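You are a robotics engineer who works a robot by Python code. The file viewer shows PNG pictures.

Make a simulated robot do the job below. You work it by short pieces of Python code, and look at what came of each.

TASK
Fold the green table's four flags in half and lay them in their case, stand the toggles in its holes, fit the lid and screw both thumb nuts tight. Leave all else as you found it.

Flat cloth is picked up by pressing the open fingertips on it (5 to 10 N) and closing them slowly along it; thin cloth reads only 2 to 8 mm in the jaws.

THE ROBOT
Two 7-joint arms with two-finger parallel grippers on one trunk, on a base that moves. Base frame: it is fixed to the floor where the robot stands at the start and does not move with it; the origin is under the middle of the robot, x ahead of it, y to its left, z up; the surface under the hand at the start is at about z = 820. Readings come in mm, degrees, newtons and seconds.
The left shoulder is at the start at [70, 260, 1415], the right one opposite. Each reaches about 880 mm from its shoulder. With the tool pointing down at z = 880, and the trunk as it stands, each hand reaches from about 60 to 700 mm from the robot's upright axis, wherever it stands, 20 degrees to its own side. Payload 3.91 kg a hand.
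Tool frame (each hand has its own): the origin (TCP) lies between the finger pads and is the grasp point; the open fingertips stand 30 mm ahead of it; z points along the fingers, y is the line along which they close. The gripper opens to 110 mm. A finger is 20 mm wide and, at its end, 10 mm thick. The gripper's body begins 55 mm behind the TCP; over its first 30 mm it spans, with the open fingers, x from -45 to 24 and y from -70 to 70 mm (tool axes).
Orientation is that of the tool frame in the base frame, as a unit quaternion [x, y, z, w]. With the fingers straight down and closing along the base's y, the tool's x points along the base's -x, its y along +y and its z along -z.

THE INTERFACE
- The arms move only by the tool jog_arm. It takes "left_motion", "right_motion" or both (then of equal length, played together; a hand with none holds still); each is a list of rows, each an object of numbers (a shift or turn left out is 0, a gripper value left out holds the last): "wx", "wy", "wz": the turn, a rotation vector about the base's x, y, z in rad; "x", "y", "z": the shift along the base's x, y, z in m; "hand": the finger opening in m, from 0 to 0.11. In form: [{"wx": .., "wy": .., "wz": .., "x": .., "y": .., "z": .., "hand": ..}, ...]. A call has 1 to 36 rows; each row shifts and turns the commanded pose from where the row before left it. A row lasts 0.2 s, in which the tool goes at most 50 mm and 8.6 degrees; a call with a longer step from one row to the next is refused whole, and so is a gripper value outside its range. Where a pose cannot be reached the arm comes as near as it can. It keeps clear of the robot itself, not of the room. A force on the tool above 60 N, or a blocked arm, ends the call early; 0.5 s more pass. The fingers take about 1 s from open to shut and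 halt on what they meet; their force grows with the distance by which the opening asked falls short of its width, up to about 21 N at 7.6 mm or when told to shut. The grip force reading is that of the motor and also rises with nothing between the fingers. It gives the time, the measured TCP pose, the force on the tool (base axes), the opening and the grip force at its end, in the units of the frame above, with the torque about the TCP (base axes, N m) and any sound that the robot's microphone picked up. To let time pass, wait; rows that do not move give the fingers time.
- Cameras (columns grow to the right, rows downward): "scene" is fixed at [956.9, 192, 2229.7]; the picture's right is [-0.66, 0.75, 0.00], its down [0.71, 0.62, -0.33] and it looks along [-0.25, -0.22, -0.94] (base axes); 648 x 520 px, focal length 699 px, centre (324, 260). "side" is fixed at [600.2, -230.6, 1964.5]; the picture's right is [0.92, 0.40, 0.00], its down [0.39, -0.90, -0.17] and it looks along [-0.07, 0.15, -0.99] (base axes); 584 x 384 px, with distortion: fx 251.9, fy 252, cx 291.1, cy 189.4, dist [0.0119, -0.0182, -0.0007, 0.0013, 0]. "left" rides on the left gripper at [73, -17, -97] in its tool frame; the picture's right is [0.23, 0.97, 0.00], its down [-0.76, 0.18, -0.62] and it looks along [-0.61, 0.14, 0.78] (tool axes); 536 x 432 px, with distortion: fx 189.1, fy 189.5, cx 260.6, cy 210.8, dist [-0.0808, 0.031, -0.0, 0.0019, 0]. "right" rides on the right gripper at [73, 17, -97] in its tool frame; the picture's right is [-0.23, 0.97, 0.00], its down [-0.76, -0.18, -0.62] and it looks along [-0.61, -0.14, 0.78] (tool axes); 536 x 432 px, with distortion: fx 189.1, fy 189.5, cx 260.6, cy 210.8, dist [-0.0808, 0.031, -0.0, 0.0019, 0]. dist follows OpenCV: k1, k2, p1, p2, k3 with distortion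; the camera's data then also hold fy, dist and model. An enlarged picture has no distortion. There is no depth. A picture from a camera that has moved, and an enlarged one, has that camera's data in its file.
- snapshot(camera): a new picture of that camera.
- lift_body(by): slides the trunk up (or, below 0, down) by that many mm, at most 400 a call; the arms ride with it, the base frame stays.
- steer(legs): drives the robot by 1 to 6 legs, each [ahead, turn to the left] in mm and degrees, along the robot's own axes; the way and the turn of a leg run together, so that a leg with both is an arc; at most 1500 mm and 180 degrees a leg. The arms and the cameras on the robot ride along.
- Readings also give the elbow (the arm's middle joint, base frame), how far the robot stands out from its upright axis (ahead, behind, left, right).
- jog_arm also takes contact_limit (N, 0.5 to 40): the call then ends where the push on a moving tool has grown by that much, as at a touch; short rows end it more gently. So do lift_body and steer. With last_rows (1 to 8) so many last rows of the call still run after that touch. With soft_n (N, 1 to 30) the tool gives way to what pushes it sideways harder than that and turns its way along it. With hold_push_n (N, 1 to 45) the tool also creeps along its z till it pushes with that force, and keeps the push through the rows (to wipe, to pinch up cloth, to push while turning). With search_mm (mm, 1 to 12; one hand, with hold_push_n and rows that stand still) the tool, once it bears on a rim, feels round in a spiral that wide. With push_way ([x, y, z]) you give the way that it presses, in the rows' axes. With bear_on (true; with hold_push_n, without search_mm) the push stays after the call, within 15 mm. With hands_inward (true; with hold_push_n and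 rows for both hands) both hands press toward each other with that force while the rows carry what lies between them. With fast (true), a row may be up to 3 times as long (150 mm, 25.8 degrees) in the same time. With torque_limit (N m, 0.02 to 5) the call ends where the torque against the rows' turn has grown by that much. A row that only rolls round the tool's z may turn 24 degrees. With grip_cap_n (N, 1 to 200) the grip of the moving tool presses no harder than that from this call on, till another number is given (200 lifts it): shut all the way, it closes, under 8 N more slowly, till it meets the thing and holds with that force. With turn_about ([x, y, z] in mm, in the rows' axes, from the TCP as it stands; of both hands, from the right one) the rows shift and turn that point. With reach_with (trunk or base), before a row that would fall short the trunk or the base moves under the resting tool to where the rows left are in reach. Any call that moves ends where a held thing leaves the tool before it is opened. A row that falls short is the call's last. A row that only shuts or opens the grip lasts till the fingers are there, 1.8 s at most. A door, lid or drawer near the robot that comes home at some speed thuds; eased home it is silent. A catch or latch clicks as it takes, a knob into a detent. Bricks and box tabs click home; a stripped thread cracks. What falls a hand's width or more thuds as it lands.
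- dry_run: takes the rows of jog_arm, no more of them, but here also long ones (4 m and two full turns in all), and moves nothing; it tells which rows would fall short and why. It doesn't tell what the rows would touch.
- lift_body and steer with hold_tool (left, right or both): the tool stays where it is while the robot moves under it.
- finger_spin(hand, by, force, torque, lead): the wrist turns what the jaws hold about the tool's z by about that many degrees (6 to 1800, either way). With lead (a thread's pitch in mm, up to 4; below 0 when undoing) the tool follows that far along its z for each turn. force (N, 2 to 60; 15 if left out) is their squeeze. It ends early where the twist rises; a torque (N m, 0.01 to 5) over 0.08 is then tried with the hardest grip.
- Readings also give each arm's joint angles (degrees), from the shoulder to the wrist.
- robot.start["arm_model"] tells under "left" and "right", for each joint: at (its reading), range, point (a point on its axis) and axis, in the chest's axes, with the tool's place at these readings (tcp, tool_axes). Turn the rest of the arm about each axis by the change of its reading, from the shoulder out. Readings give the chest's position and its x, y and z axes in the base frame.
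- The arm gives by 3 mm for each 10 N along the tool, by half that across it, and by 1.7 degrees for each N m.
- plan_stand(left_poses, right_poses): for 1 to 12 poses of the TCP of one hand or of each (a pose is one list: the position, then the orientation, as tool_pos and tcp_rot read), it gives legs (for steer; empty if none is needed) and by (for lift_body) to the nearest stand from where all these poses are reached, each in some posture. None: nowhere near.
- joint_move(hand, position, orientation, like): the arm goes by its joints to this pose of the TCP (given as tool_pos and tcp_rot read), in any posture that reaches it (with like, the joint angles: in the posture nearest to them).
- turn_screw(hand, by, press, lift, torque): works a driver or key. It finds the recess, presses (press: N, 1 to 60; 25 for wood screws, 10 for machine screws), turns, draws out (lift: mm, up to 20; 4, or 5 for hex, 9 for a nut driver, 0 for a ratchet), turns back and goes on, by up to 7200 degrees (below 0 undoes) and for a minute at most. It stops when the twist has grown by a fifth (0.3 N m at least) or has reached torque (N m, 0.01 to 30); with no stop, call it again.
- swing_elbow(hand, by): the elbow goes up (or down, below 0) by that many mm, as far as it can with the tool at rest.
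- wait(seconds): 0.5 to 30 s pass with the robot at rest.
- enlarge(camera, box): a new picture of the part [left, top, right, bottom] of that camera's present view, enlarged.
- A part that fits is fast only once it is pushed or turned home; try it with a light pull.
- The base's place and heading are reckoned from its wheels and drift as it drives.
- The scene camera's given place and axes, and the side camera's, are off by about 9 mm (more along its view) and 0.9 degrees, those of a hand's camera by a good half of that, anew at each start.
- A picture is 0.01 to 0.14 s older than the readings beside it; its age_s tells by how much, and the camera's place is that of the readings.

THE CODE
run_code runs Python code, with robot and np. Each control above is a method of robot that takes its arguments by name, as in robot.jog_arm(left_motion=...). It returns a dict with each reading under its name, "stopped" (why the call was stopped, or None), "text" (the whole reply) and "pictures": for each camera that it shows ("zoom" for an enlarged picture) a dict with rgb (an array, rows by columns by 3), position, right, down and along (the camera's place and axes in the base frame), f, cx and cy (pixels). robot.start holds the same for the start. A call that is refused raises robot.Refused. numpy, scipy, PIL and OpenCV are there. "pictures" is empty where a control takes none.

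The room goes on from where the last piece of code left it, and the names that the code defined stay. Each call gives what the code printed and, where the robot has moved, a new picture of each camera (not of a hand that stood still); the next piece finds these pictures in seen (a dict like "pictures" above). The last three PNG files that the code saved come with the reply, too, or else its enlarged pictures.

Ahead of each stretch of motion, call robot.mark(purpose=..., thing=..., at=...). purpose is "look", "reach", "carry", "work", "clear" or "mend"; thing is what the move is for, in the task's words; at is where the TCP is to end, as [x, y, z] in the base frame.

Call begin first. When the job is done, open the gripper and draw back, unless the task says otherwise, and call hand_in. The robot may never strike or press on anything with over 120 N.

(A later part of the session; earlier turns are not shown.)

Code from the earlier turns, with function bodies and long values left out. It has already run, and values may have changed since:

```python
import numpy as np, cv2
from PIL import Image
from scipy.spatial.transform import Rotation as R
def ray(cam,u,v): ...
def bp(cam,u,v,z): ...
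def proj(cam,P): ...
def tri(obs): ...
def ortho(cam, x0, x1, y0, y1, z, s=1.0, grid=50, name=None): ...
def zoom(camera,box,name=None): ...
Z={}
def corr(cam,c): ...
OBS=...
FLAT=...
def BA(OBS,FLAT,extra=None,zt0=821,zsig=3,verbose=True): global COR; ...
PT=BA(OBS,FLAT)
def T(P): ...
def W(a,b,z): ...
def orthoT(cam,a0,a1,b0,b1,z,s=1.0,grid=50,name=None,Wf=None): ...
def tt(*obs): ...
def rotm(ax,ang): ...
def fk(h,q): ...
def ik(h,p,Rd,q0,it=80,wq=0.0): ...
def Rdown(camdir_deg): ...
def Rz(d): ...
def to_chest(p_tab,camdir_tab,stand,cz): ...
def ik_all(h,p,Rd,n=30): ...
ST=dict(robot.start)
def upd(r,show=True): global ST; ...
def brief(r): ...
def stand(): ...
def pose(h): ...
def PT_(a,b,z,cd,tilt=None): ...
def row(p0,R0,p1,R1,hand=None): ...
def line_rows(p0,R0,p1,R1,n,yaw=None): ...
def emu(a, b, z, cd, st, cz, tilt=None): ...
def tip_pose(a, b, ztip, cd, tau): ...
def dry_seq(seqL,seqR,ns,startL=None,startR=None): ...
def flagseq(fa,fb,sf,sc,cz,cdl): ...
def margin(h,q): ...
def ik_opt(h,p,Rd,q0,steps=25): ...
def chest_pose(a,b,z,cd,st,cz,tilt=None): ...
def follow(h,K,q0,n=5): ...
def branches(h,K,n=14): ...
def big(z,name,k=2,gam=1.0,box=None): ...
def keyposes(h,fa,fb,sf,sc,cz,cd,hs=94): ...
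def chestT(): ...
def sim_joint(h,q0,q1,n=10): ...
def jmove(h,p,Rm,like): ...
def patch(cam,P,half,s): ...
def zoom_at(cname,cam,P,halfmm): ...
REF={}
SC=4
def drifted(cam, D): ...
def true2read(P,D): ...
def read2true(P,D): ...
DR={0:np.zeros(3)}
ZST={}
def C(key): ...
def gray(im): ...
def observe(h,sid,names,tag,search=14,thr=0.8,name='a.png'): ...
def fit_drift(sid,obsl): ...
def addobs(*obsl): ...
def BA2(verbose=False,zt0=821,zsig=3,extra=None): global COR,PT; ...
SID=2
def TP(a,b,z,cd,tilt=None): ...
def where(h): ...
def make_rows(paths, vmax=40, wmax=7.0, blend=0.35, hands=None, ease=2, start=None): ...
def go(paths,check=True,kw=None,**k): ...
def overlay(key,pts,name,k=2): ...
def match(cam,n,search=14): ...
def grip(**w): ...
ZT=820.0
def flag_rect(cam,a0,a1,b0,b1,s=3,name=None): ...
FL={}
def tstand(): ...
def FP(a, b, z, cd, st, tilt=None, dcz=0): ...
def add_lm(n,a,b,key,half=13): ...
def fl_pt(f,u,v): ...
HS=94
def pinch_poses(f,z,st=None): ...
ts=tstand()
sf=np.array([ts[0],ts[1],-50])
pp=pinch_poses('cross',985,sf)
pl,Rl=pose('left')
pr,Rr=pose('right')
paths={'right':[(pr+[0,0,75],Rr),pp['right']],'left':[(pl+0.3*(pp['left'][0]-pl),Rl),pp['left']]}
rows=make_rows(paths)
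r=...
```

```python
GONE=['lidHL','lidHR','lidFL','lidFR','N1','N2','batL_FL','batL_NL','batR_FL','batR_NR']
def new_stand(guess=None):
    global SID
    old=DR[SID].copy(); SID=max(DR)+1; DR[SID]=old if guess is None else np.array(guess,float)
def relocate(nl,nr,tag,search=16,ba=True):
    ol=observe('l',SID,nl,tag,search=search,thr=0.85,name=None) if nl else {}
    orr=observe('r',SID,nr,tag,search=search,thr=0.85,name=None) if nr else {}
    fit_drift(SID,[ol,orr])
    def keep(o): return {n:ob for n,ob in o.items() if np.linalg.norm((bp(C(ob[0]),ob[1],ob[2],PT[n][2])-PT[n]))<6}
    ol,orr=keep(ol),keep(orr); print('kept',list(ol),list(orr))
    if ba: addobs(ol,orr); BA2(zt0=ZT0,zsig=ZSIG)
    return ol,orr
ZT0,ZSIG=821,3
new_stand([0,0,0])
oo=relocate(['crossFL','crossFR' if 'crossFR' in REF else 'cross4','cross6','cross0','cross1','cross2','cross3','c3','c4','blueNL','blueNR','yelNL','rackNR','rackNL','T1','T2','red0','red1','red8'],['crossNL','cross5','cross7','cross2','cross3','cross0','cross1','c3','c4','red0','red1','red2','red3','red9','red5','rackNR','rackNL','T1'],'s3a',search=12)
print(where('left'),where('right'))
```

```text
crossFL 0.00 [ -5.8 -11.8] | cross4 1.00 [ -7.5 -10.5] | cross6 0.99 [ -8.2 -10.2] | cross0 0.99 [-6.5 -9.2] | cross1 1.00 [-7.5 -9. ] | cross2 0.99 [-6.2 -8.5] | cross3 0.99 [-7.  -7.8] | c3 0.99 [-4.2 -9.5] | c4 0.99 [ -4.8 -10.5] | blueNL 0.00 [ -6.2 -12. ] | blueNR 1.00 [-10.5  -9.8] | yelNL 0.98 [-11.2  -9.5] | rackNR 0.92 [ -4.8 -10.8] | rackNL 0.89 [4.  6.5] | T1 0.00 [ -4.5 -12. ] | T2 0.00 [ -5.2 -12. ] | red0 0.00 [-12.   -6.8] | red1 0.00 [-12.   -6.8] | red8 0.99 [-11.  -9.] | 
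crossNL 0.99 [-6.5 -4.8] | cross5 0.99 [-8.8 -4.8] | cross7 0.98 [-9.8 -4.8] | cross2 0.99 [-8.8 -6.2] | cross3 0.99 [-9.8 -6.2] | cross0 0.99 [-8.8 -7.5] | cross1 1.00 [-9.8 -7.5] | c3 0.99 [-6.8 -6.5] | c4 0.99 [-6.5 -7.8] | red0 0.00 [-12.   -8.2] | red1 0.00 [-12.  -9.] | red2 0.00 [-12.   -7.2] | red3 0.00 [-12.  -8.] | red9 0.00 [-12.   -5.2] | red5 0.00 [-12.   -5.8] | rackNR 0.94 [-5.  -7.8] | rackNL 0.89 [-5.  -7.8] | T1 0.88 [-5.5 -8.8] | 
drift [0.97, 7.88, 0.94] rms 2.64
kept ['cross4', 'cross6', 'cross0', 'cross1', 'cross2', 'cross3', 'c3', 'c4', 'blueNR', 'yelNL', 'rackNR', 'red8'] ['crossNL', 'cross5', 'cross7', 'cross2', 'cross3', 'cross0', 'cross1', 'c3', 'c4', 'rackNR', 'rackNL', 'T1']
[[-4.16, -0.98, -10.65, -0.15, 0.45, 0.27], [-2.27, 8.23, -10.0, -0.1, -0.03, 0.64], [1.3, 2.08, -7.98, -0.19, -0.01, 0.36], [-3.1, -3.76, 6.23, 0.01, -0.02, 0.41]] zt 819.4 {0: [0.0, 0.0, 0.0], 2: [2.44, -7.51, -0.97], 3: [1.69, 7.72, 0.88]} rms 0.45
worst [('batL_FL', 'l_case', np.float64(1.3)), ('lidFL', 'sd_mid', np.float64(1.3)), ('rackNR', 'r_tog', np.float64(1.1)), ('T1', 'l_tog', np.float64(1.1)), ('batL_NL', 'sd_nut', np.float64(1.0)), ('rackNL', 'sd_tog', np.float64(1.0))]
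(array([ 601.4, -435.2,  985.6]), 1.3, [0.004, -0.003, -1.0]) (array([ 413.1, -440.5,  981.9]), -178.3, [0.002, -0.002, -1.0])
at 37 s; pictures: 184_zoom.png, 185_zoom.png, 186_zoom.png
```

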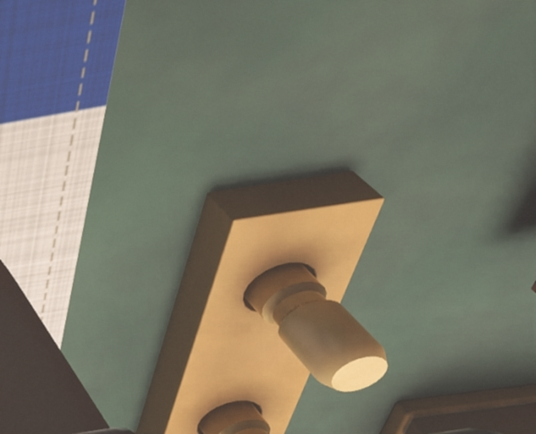

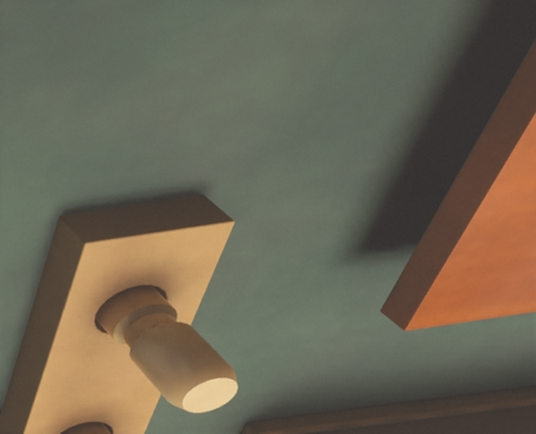

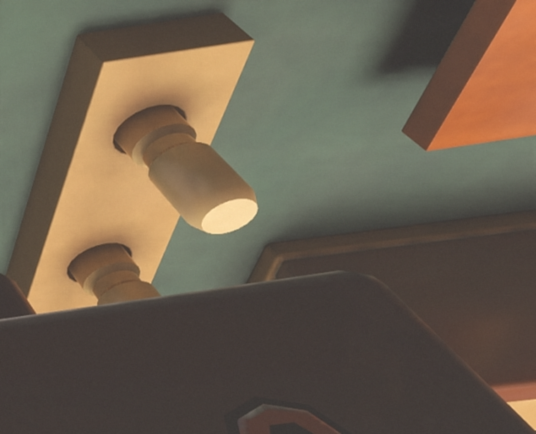

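```python
def refit_flags():
    global ZT
    ZT=float(np.mean([PT[n][2] for n in FLAT]))
    FL['cross']=flag_rect(C('sc_cross'),355,645,-618,-265); FL['red']=flag_rect(C('sc_red'),355,645,-965,-618)
    FL['blue']=flag_rect(C('sc_blue'),645,935,-618,-265); FL['yel']=flag_rect(C('sd_yel'),640,925,-965,-618)
    print(ZT,{k:(v['c'].round(1).tolist(),round(float(v['yaw']),2)) for k,v in FL.items()})
refit_flags()
pp=pinch_poses('cross',858)
robot.mark(purpose='reach',thing='white flag with blue cross',at=pinch_poses('cross',850)['right'][0].tolist())
r=go({h:[pp[h]] for h in pp},vmax=32)
if r:
    r=upd(robot.jog_arm(left_motion=[{}]*6,right_motion=[{}]*6,hold_push_n=7)); print(where('left'),where('right')); print(r['text'][:300])
```

```text
819.3942941043445 {'cross': ([499.70001220703125, -443.8999938964844], 0.65), 'red': ([497.8999938964844, -792.9000244140625], -1.3), 'blue': ([789.0, -445.6000061035156], -1.32), 'yel': ([781.5, -793.2999877929688], 1.17)}
t 38.8 stopped: None
  left T [ 585.  -451.7  858.2] camdir -0.1 zT [0.002, -0.0, -1.0] F [0.  0.  0.3] w 59.5 g 0.0 q [  82.9   -1.3 -130.2   34.2  -58.7   27.2    6.3]
  right T [ 396.9 -450.7  857.9] camdir -180.2 zT [-0.002, 0.0, -1.0] F [-0.1 -0.1 -0.2] w 59.6 g 0.1 q [  83.6  -11.2 -117.6   58.4  -64.1    7.9  112.6]
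  stand [ 30.1 -44.3 -50.5] chest z 1276.3
  true left (array([ 593.5, -443.1,  858.2]), 0.8, [0.002, -0.0, -1.0]) err [-0.1 -0.3  0.2]
  true right (array([ 405.5, -445.1,  857.9]), -179.3, [-0.002, 0.0, -1.0]) err [-0.2 -0.2 -0.1]
t 40.3 stopped: None
  left T [ 584.8 -451.3  851.5] camdir -0.1 zT [0.004, -0.001, -1.0] F [0.6 0.3 5.7] w 59.5 g 0.0 q [  81.7   -2.4 -131.7   31.6  -58.    28.6    6. ]
  right T [ 396.7 -450.   850.8] camdir -180.2 zT [0.002, -0.0, -1.0] F [ 1.4 -0.5  7.4] w 59.6 g 0.1 q [  82.6  -11.5 -118.    57.3  -63.5    7.7  112. ]
  stand [ 30.1 -44.4 -50.5] chest z 1276.5
(array([ 593.4, -442.7,  851.5]), 0.8, [0.004, -0.001, -1.0]) (array([ 405.3, -444.4,  850.8]), -179.3, [0.002, -0.0, -1.0])
t: 40.3
left_tool_pos: [691.7, -259.4, 851.5]
left_tcp_rot: [0.989, 0.148, 0.002, 0.0]
left_ft_force: [0.5, 0.5, 5.7]
left_mean force: [-0.03, 0.2, 3.32]
left_moment: [0.06, 0.01, 0.02]
left_width: 59.5
left_grasp_force: 0.0
left_joint angles: [81.7, -2.4, -131.7, 31.6, -58.0, 28.6, 6.0]
left_elbow:
at 40 s; pictures: scene, right, left, side
```

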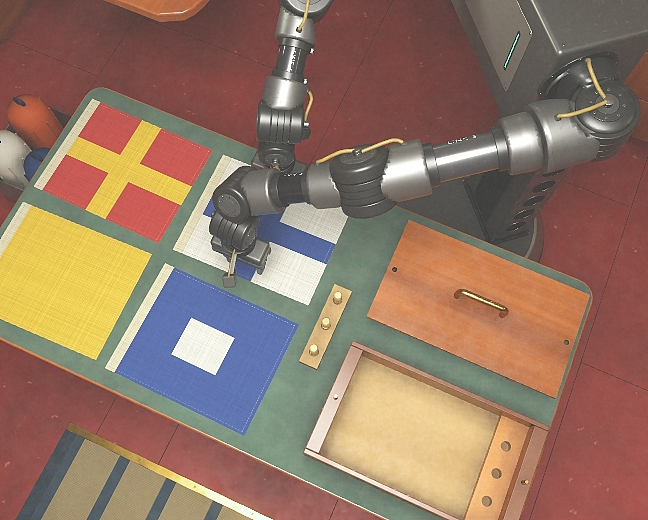

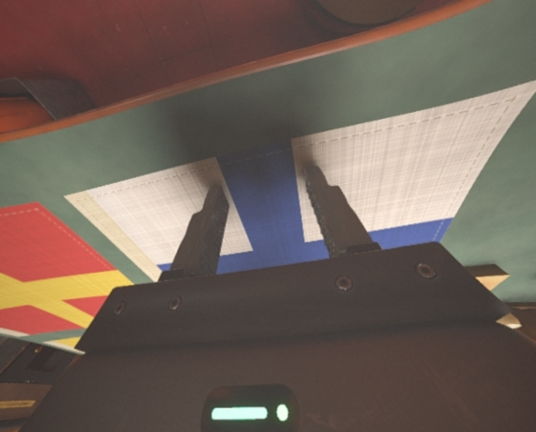

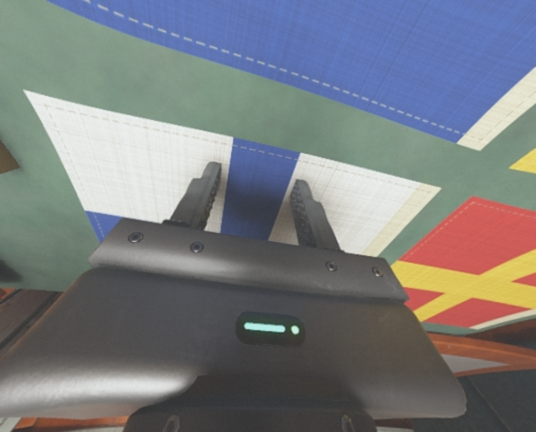

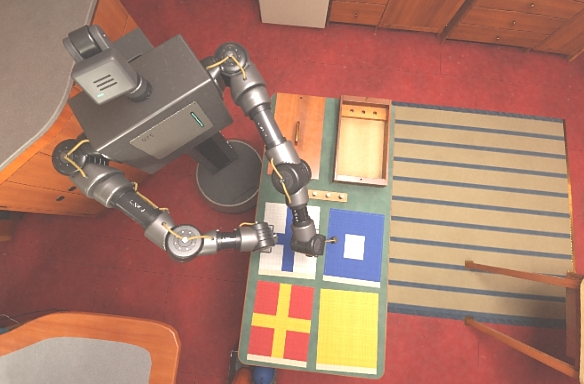

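```python
robot.mark(purpose='work',thing='white flag with blue cross',at=pose('right')[0].tolist())
CLOSE=[{}]+[{'hand':w/1000} for w in(54,48,42,36,30,24,18,12,0)]+[{}]
r=upd(robot.jog_arm(left_motion=CLOSE,right_motion=CLOSE,hold_push_n=7)); print(where('left'),where('right'))
```

```text
t 49.1 stopped: None
  left T [ 583.9 -452.   851.5] camdir -0.1 zT [0.006, -0.001, -1.0] F [-0.4 -0.4  4.1] w 2.2 g 1.5 q [  81.6   -2.5 -131.5   31.3  -58.2   28.4    5.7]
  right T [ 396.5 -449.3  850.8] camdir -180.1 zT [0.004, -0.003, -1.0] F [0.7 1.2 9.6] w 2.0 g 21.6 q [  82.5  -11.4 -117.6   57.3  -63.8    7.3  111.8]
  stand [ 30.1 -44.3 -50.5] chest z 1276.4
(array([ 592.5, -443.4,  851.5]), 0.8, [0.006, -0.001, -1.0]) (array([ 405.1, -443.6,  850.8]), -179.2, [0.004, -0.003, -1.0])
at 49 s; pictures: scene, right, left, side
```

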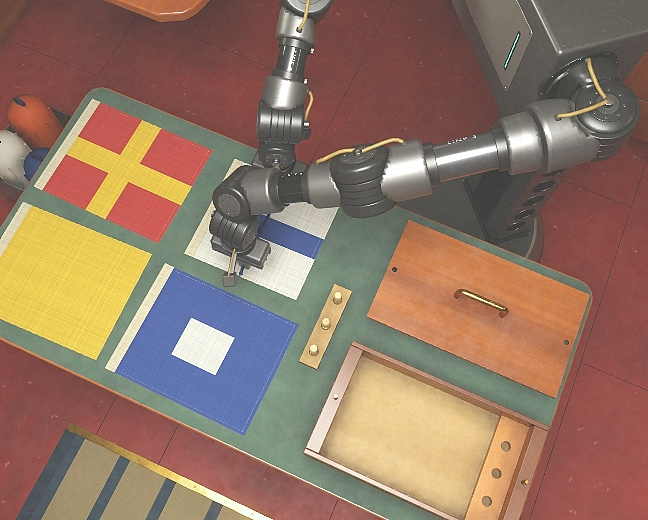

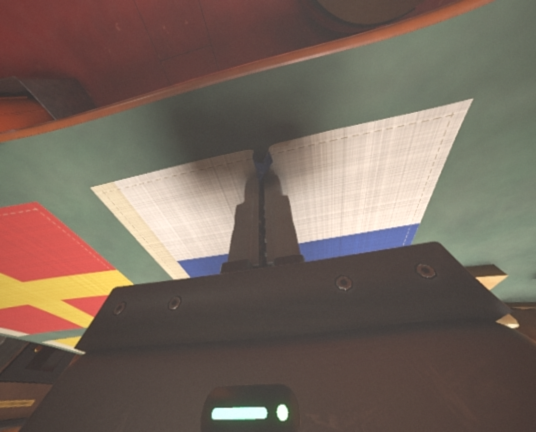

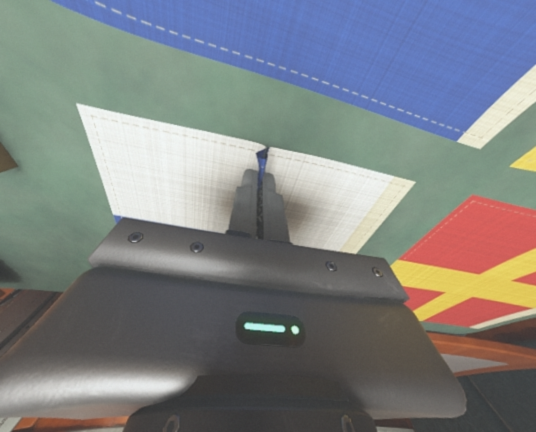

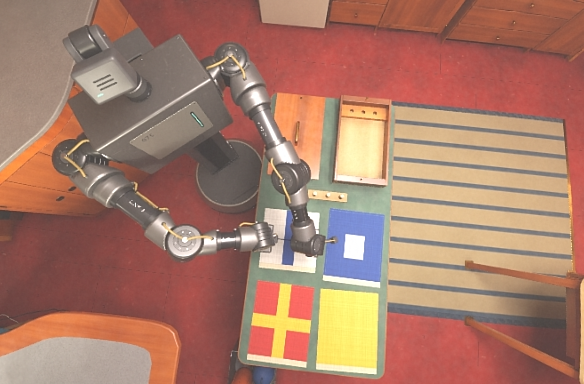

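```python
def pair(a,b,z,yaw,tau=0,st=None,hs=None):
    # both TCP poses for the fold's middle at (a,b,z); yaw = heading of right->left; fingertips lean by tau toward yaw-90
    hs=hs or HS-1; y=np.radians(yaw); u=np.array([np.cos(y),np.sin(y),0]); out={}
    for h,s,cd in(('left',1,0),('right',-1,180)):
        p=np.array([a,b,z])+s*hs*u; tilt=-tau*u
        out[h]=TP(*p,cd+yaw,tilt) if st is None else FP(*p,cd+yaw,st,tilt)
    return out
def seq(*pairs): return {h:[p[h] for p in pairs] for h in('left','right')}
c=FL['cross']['c']; y=FL['cross']['yaw']
robot.mark(purpose='work',thing='white flag with blue cross',at=pair(c[0],c[1],1010,y)['right'][0].tolist())
r=upd(robot.jog_arm(left_motion=[{'z':0.002,'hand':0},{'z':0.004}],right_motion=[{'z':0.002,'hand':0},{'z':0.004}]))
if min(ST['left_grasp_force'],ST['right_grasp_force'])>10:
    r=go(seq(pair(c[0],c[1],1010,y)),vmax=24)
```

```text
t 50.4 stopped: None
  left T [ 584.8 -451.9  853.8] camdir -0.1 zT [0.006, -0.001, -1.0] F [-0.5 -0.5  0. ] w 2.1 g 2.1 q [  82.2   -1.9 -130.5   32.8  -58.7   27.4    5.9]
  right T [ 396.3 -451.   852.9] camdir -180.1 zT [-0.0, -0.002, -1.0] F [ 0.2 -0.2 -0.3] w 2.0 g 20.8 q [  82.8  -11.2 -117.3   57.9  -64.2    7.2  112. ]
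  stand [ 30.1 -44.4 -50.5] chest z 1276.3
at 50 s; pictures: scene, side
```

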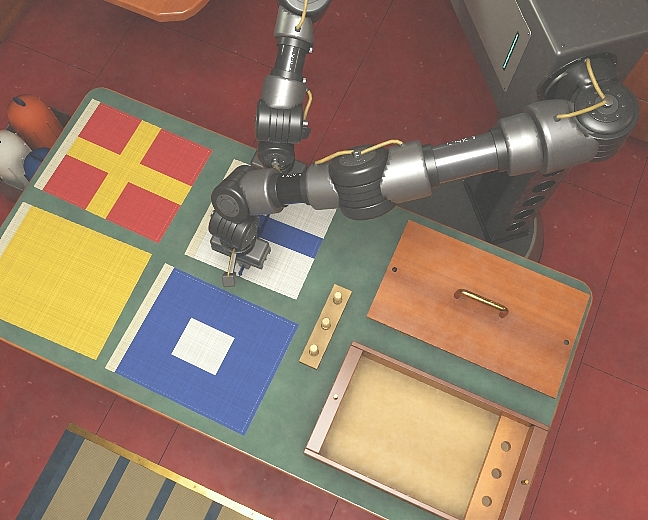

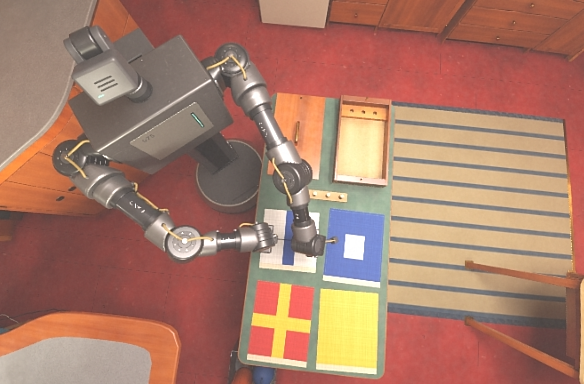

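```python
r=upd(robot.wait(seconds=0.5)); print(r['text'])
big(zoom('left',[215,125,305,215]),'a.png',1.5); big(zoom('right',[215,125,305,215]),'b.png',1.5,0.7)
```

```text
t 50.9 stopped: None
  left T [ 584.7 -451.9  853.8] camdir -0.1 zT [0.006, -0.001, -1.0] F [-0.3 -0.1  0. ] w 2.1 g 2.1 q [  82.2   -1.9 -130.5   32.7  -58.7   27.4    5.9]
  right T [ 396.4 -450.8  852.8] camdir -180.1 zT [-0.0, -0.002, -1.0] F [ 0.3 -0.1 -0.3] w 2.0 g 21.3 q [  82.8  -11.2 -117.3   57.9  -64.2    7.2  112. ]
  stand [ 30.1 -44.3 -50.5] chest z 1276.3
t: 50.9
left_tool_pos: [691.7, -260.0, 853.8]
left_tcp_rot: [0.989, 0.148, 0.003, 0.0]
left_ft_force: [-0.3, -0.2, 0.0]
left_mean force: [-0.29, -0.35, 0.11]
left_moment: [0.04, -0.01, 0.0]
left_width: 2.1
left_grasp_force: 2.1
left_joint angles: [82.2, -1.9, -130.5, 32.7, -58.7, 27.4, 5.9]
left_elbow: [535.0, -89.0, 1205.0]
right_tool_pos: [511.4, -314.3, 852.8]
right_tcp_rot: [-0.148, 0.989, -0.001, 0.0]
right_ft_force: [0.3, 0.0, -0.3]
right_mean force: [0.17, -0.07, -0.25]
right_moment: [0.01, 0.01, 0.0]
right_width: 2.0
right_grasp_force: 21.3
right_joint angles: [82.8, -11.2, -117.3, 57.9, -64.2, 7.2, 112.0]
right_elbow: [315.0, -404.0, 1216.0]
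trunk travel left (down, up): [-789.0, 151.0]
robot x, y, heading: [41.8, -33.5, -33.4]
stands out: [720.0, 280.0, 330.0, 330.0]
chest position: [43.8, -33.0, 1276.3]
chest axes: [[0.8346, -0.5509, -0.0003], [0.5509, 0.8346, -0.0001], [0.0003, -0.0001, 1.0]]
at 51 s; pictures: scene, side, a.png, b.png
```

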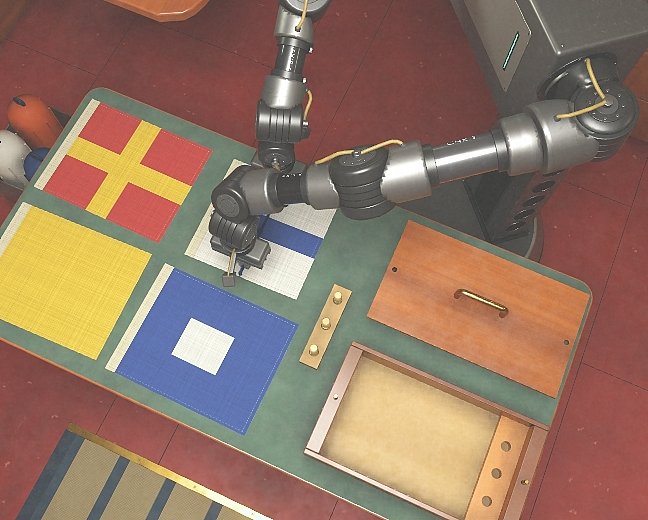

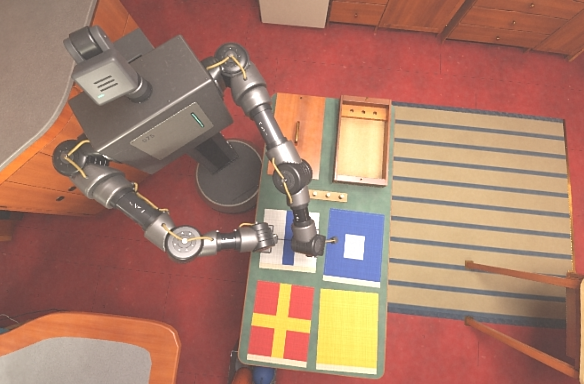

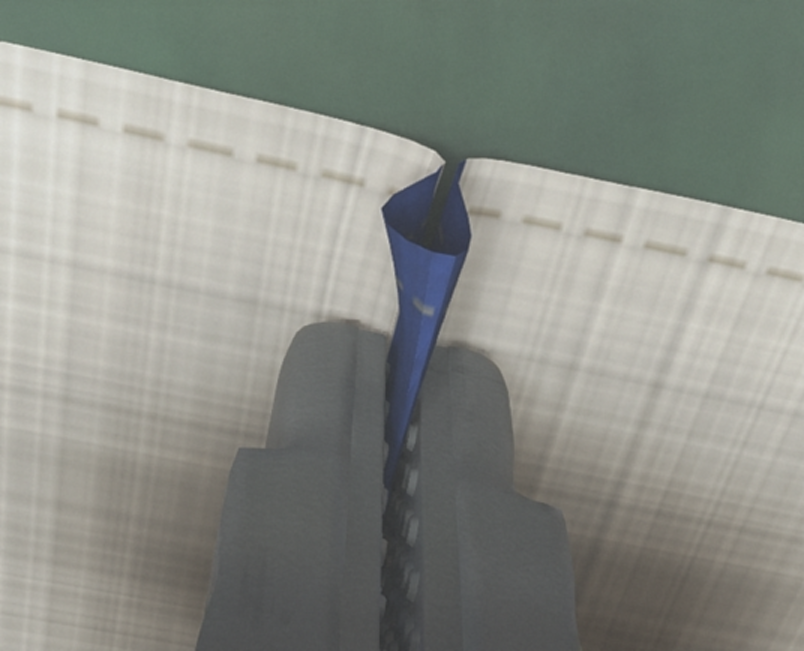

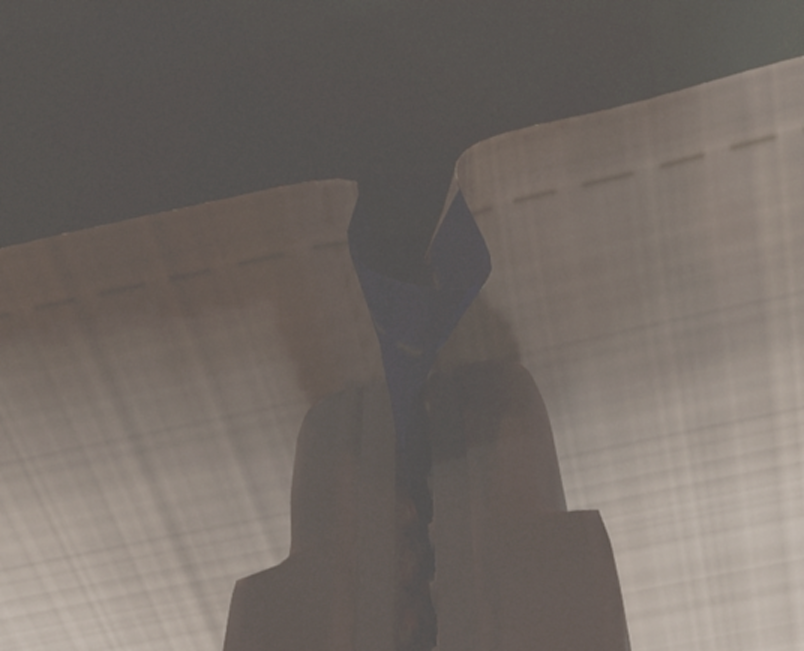

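```python
r=go(seq(pair(c[0],c[1],1010,y)),vmax=22)
```

```text
t 53.3 stopped: None
  left T [ 584.7 -451.8 1010.7] camdir -0.1 zT [-0.005, 0.005, -1.0] F [-0.5  0.1  0.3] w 2.1 g 2.4 q [  99.     4.5 -121.5   49.5  -71.7   26.9    7.2]
  right T [ 398.5 -450.7 1010. ] camdir -180.1 zT [0.002, -0.002, -1.0] F [ 0.2 -0.3 -0.2] w 2.0 g 20.5 q [ 101.    -8.  -112.2   72.   -70.5   17.4  120.5]
  stand [ 30.1 -44.4 -50.5] chest z 1279.0
  true left (array([ 593.3, -443.2, 1010.7]), 0.8, [-0.005, 0.005, -1.0]) err [ 0.7 -0.2  0.7]
  true right (array([ 407.1, -445. , 1010. ]), -179.2, [0.002, -0.002, -1.0]) err [0.4 0.  0. ]
at 54 s; pictures: scene, right, left, side
```

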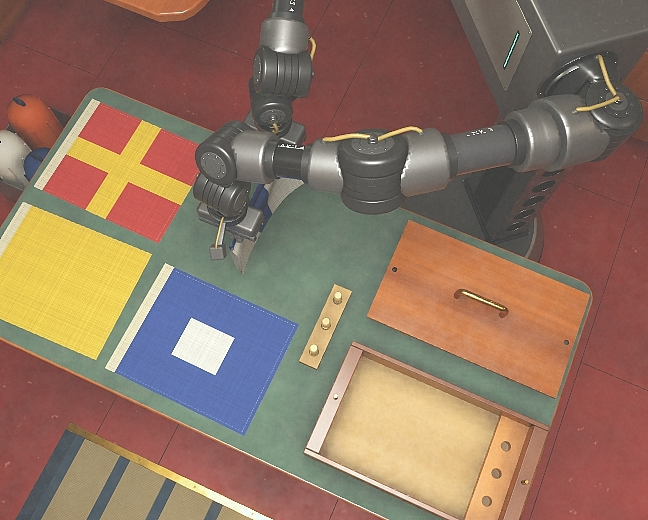

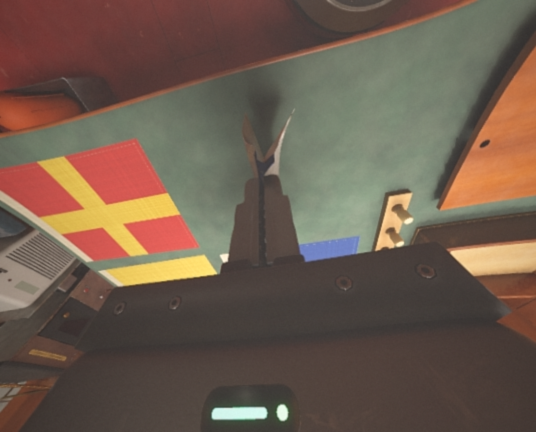

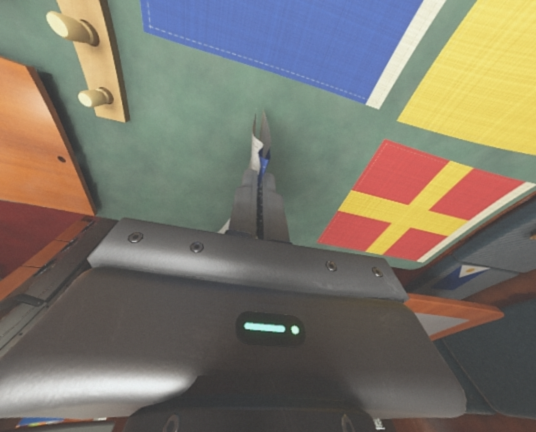

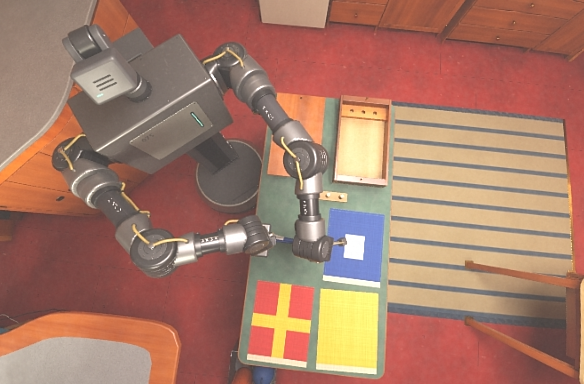

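```python
Z['sc_t']=zoom('scene',[190,150,340,290]);big(Z['sc_t'],'a.png',1.5,0.8)
Z['r_t']=zoom('right',[205,80,325,200]);ZST['r_t']=SID;big(Z['r_t'],'b.png',1.5,0.7)
Z['l_t']=zoom('left',[200,90,320,240]);ZST['l_t']=SID;big(Z['l_t'],'c.png',1.5,0.8)
```

```text
at 54 s; pictures: a.png, b.png, c.png
```

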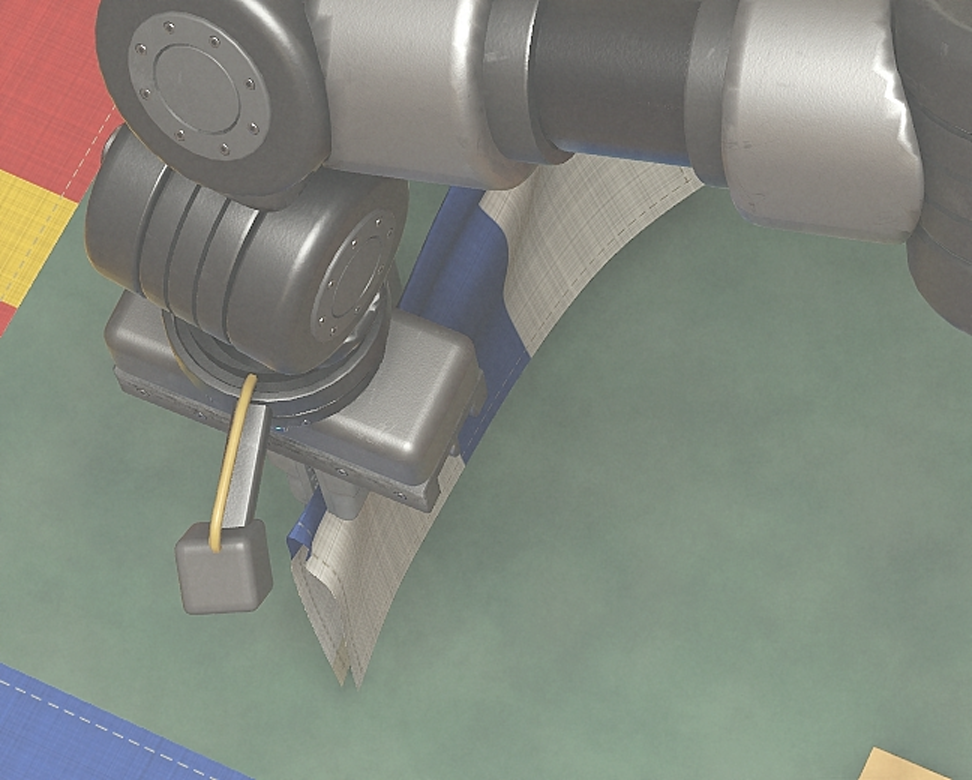

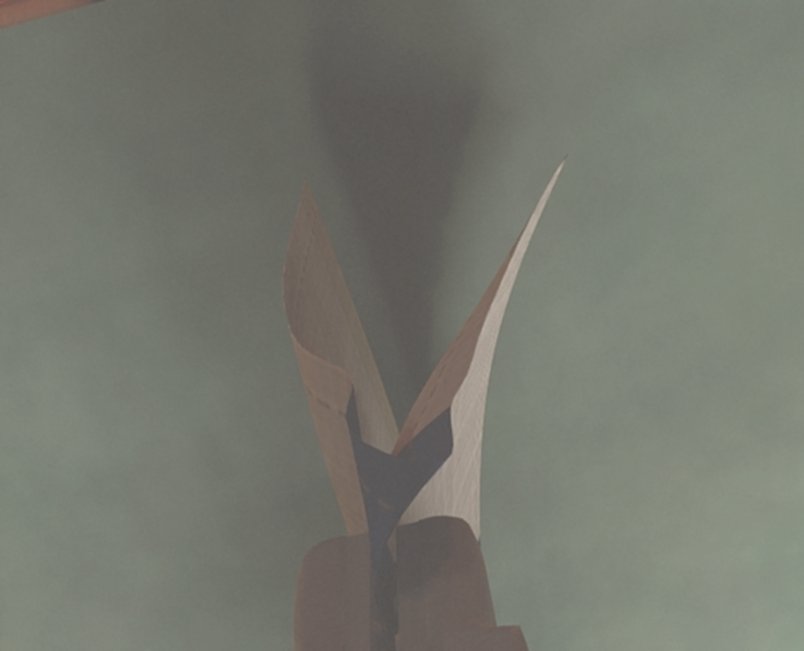

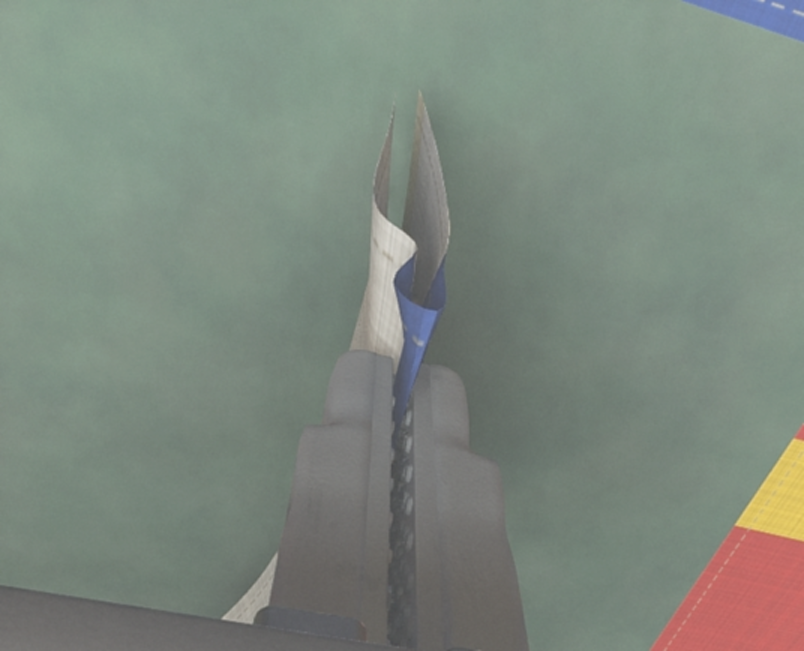

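```python
for n in('studL','studR','H1','H2','H3','caseNR'): print(n,T(PT[n]))
sR,sL=T(PT['studR']),T(PT['studL'])
CYAW=np.degrees(np.arctan2(sL[1]-sR[1],sL[0]-sR[0])); CA=(sR[0]+sL[0])/2; CB=(sR[1]+12+T(PT['H2'])[1]-29.5)/2; print(CYAW,CA,CB)
def tips(a,z,tau,st=None,b=None):
    t=np.radians(tau); return pair(a-30*np.sin(t),CB if b is None else b,z+30*np.cos(t),CYAW,tau,st)
ts=tstand(); sc=np.array([ts[0],ts[1],4.]); print(ts)
P=[tips(CA+66,1058,35,sc),tips(CA+66,955,35,sc),tips(CA-43,843,25,sc)]
print(dry_seq([p['left'] for p in P],[p['right'] for p in P],[8,3,4]))
```

```text
studL [787.6 228.6 907.4]
studR [ 785.4 -151.2  906.8]
H1 [732.6 185.8 846.6]
H2 [787.5 185.7 846.7]
H3 [842.6 185.4 846.7]
caseNR [ 669.2 -164.4  881. ]
89.66285437763551 786.4780152075332 8.487226689481872
[ 32.4 -44.4 -49.6]
every row is in reach
at 54 s; pictures: scene, side
```

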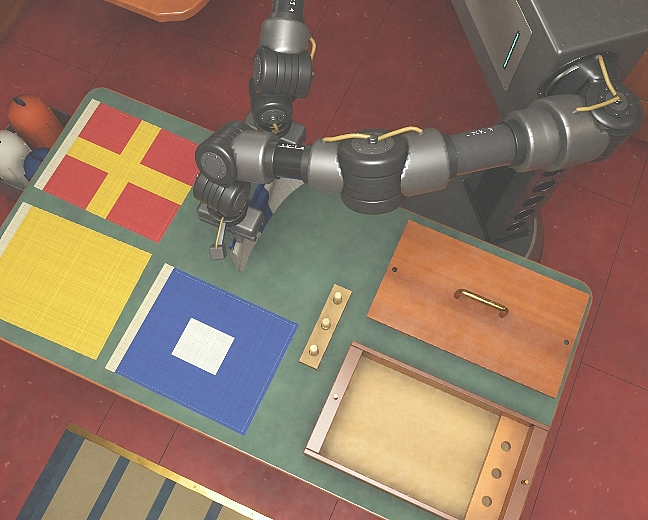

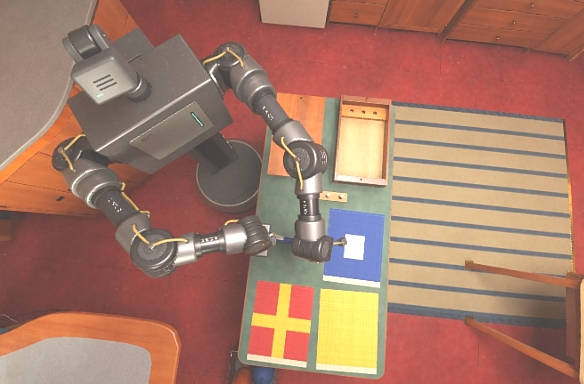

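```python
def pair_rows(pairs,vmax=32,wmax=6.,blend=0.4,ease=2):
    # moves both hands as one body; small misfits at the start are blended out
    def frame(p): return (p['left'][0]+p['right'][0])/2,p['right'][1]
    now={h:pose(h) for h in('left','right')}
    F0=frame(now); vr=make_rows({'v':[frame(p) for p in pairs]},vmax=vmax,wmax=wmax,blend=blend,ease=ease,start={'v':F0})['v_motion']
    Fe=frame(pairs[-1]); out={}
    for h in now:
        l0=(F0[1].T@(now[h][0]-F0[0]),F0[1].T@now[h][1]); l1=(Fe[1].T@(pairs[-1][h][0]-Fe[0]),Fe[1].T@pairs[-1][h][1])
        w=R.from_matrix(l1[1]@l0[1].T).as_rotvec(); p,Rm=F0; prev=now[h]; rows=[]
        for i,v in enumerate(vr):
            p=p+1000*np.array([v['x'],v['y'],v['z']]); Rm=R.from_rotvec([v['wx'],v['wy'],v['wz']]).as_matrix()@Rm; s=(i+1)/len(vr)
            cur=(p+Rm@(l0[0]+(l1[0]-l0[0])*s),Rm@R.from_rotvec(w*s).as_matrix()@l0[1]); rows.append(row(*prev,*cur)); prev=cur
        out[h+'_motion']=rows
    return out
def go_pair(pairs,kw=None,**k):
    rows=pair_rows(pairs,**k); t=robot.dry_run(**rows)['text']
    if not t.startswith('every row'): print('DRY:',t); return None
    r=upd(robot.jog_arm(**rows,**(kw or {})))
    for h in('left','right'): print('  true',h,where(h),'err',np.round(pose(h)[0]-pairs[-1][h][0],1))
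    return r
def drive(legs):
    # steer, and carry the drift estimate along (the wheels over-read turns by about 3.3 %)
    t0=tstand(); a,b,h=t0
    for d,w in legs:
        hm=np.radians(h+w/2); ch=d*np.sinc(w/360.); a+=ch*np.cos(hm); b+=ch*np.sin(hm); h+=w
    s0=stand(); r=upd(robot.steer(legs=[[float(d),float(w)] for d,w in legs])); s1=stand()
    dth=DR[SID][2]-0.033*(s1[2]-s0[2]); mid=(dth+DR[SID][2])/2
    tp=W(t0[0],t0[1],0)+Rz(mid)@(W(s1[0],s1[1],0)-W(s0[0],s0[1],0))
    off=tp-read2true(W(s1[0],s1[1],0),[0,0,dth]); new_stand([off[0],off[1],dth]); print('planned',np.array([a,b,h]),'reckoned',tstand())
    return r
robot.mark(purpose='carry',thing='white flag with blue cross',at=tips(CA-43,843,25)['right'][0].tolist())
r=go_pair([tips(CA+66,1058,35,sc)],vmax=30,wmax=5.5)
if r: r=drive([[0,sc[2]-ts[2]]])
```

```text
t 56.7 stopped: None
  left T [ 614.8 -612.8 1082.1] camdir 35.1 zT [0.333, -0.47, -0.817] F [-0.6  0.2  0.2] w 2.1 g 1.6 q [  96.4   -4.8 -111.2   30.3  -54.8    1.8   36.9]
  right T [ 463.6 -721.  1082.2] camdir -144.9 zT [0.329, -0.467, -0.821] F [-0.2 -0.3  0.6] w 2.0 g 21.1 q [ 101.6   -5.3 -127.4   40.9  -51.6    6.9   60.4]
  stand [ 30.1 -44.3 -50.5] chest z 1278.8
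  true left (array([ 625.9, -603.7, 1082.1]), 36.0, [0.34, -0.465, -0.817]) err [-0.9  0.7 -0.5]
  true right (array([ 476.3, -714.3, 1082.2]), -144.0, [0.336, -0.462, -0.821]) err [ 0.3 -0.1 -0.4]
t 60.5 stopped: None
  left T [ 828.   128.6 1082.1] camdir 91.5 zT [0.576, 0.016, -0.817] F [ 0.1 -0.3  0. ] w 2.1 g 2.4 q [  96.3   -5.  -111.2   29.9  -54.7    2.    36.6]
  right T [ 834.1  -56.9 1082.2] camdir -88.4 zT [0.572, 0.017, -0.82] F [-0.  -0.4  0.4] w 2.0 g 20.9 q [ 101.6   -5.3 -127.2   41.   -51.6    6.8   60.5]
  stand [ 32.3 -42.4   6. ] chest z 1278.7
planned [ 32.5 -44.3   4. ] reckoned [ 34.6 -42.4   5. ]
at 61 s; pictures: scene, right, left, side
```

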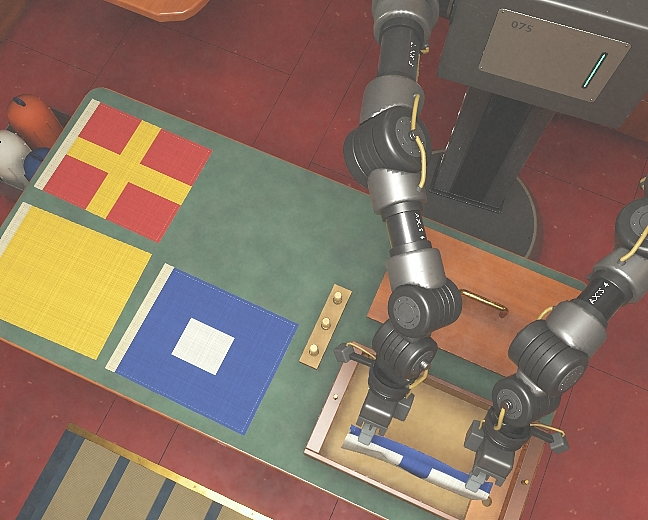

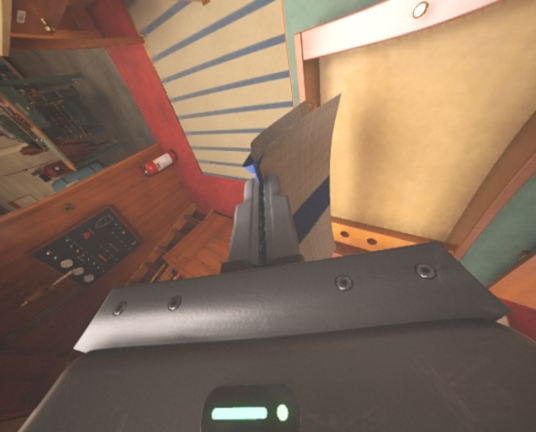

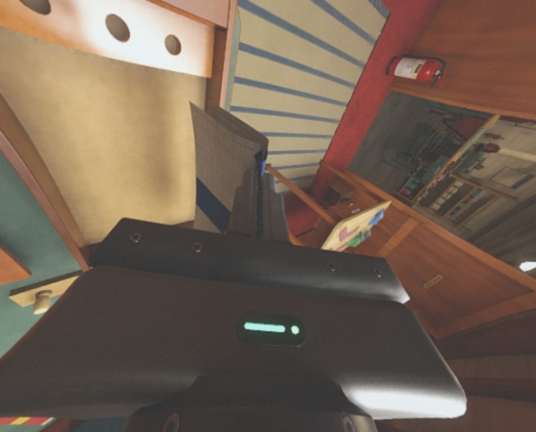

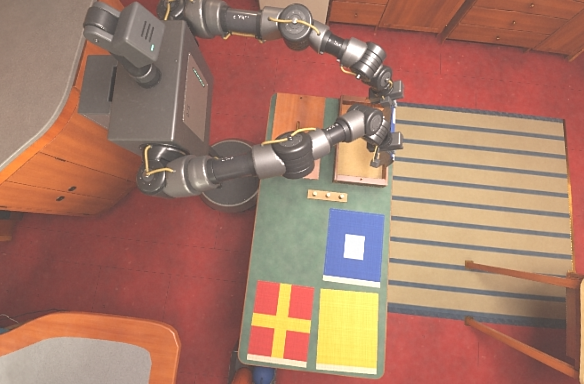

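```python
REF['studR']=patch(C('sc_case'),PT['studR'],6,SC)[0]; REF['studL']=patch(C('sc_holes'),PT['studL'],6,SC)[0]
ol=observe('l',SID,['H1','H2','H3','T1','T2','T3','rackNL'],'s4a',search=10,thr=0.7,name='a.png')
orr=observe('r',SID,['studR','H1','H2','H3'],'s4a',search=10,thr=0.6,name=None)
Z['r_t']=zoom('right',[230,0,450,200]);ZST['r_t']=SID;big(Z['r_t'],'b.png',2,0.7)
Z['l_t']=zoom('left',[150,60,300,240]);ZST['l_t']=SID;big(Z['l_t'],'c.png',2,0.7)
```

```text
H2 0.83 [0.8 1.8] | H3 0.83 [0.8 2. ] | T1 0.81 [2.5 3.2] | T2 0.22 [-2. -2.] | T3 0.05 [8.2 8.2] | 
H1 0.42 [-7.2 -2.5] | H2 0.95 [1.2 4.2] | H3 0.93 [1.2 4. ] |
at 61 s; pictures: a.png, b.png, c.png
```

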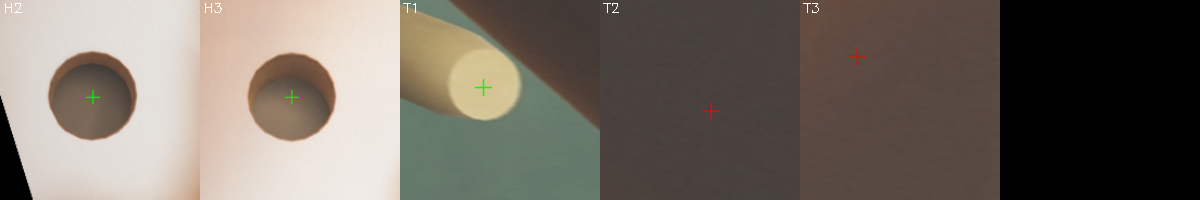

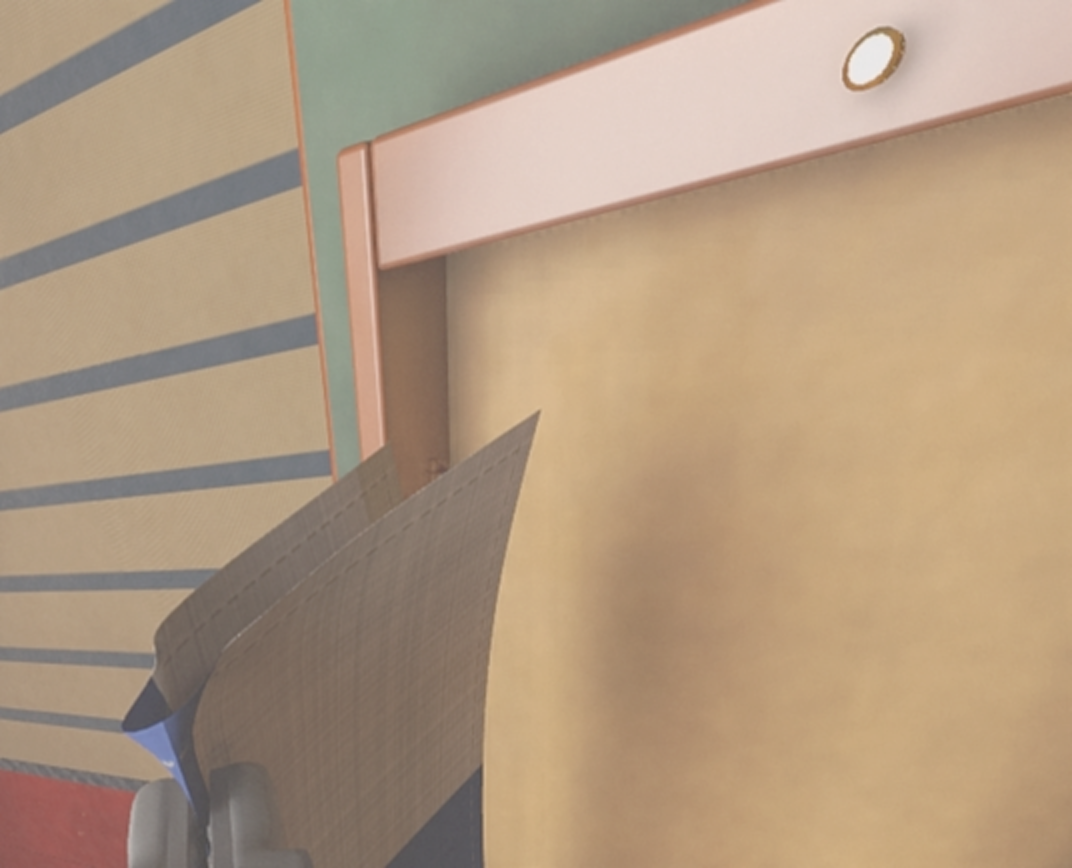

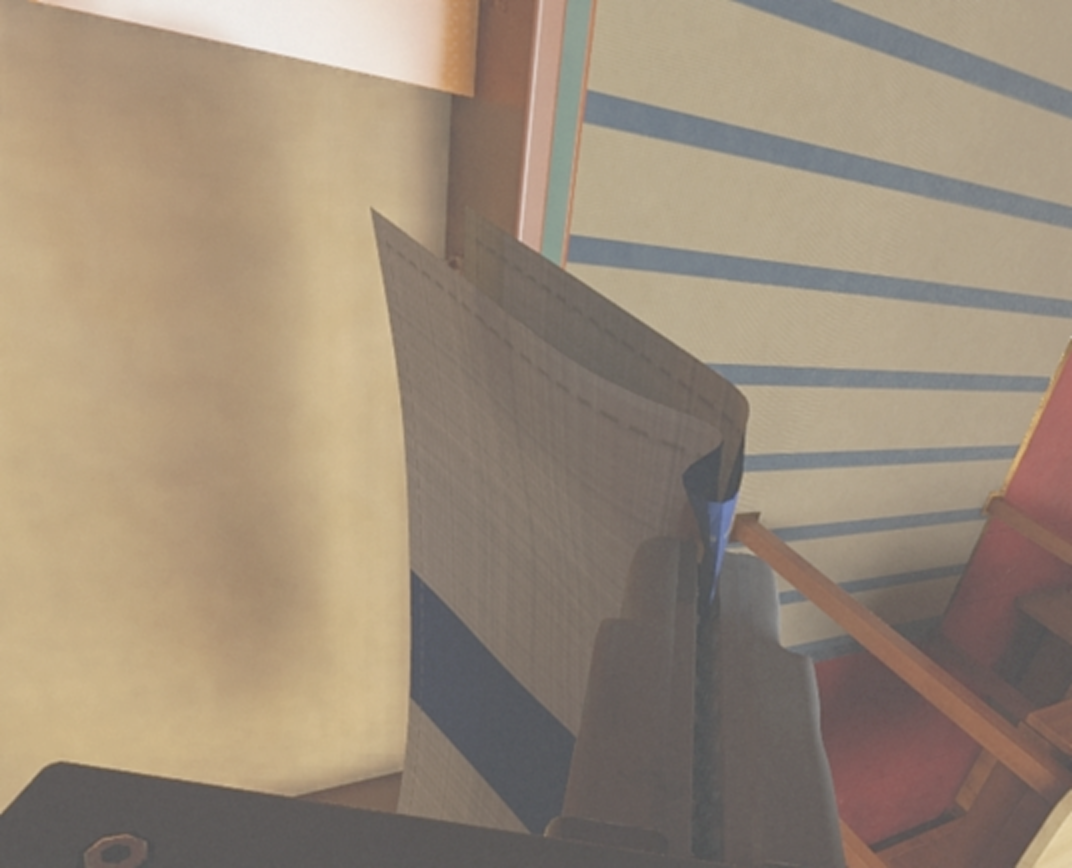

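```python
Z['sc_t']=zoom('scene',[320,390,520,520]);big(Z['sc_t'],'a.png',2,0.8)
```

```text
at 61 s; pictures: a.png
```

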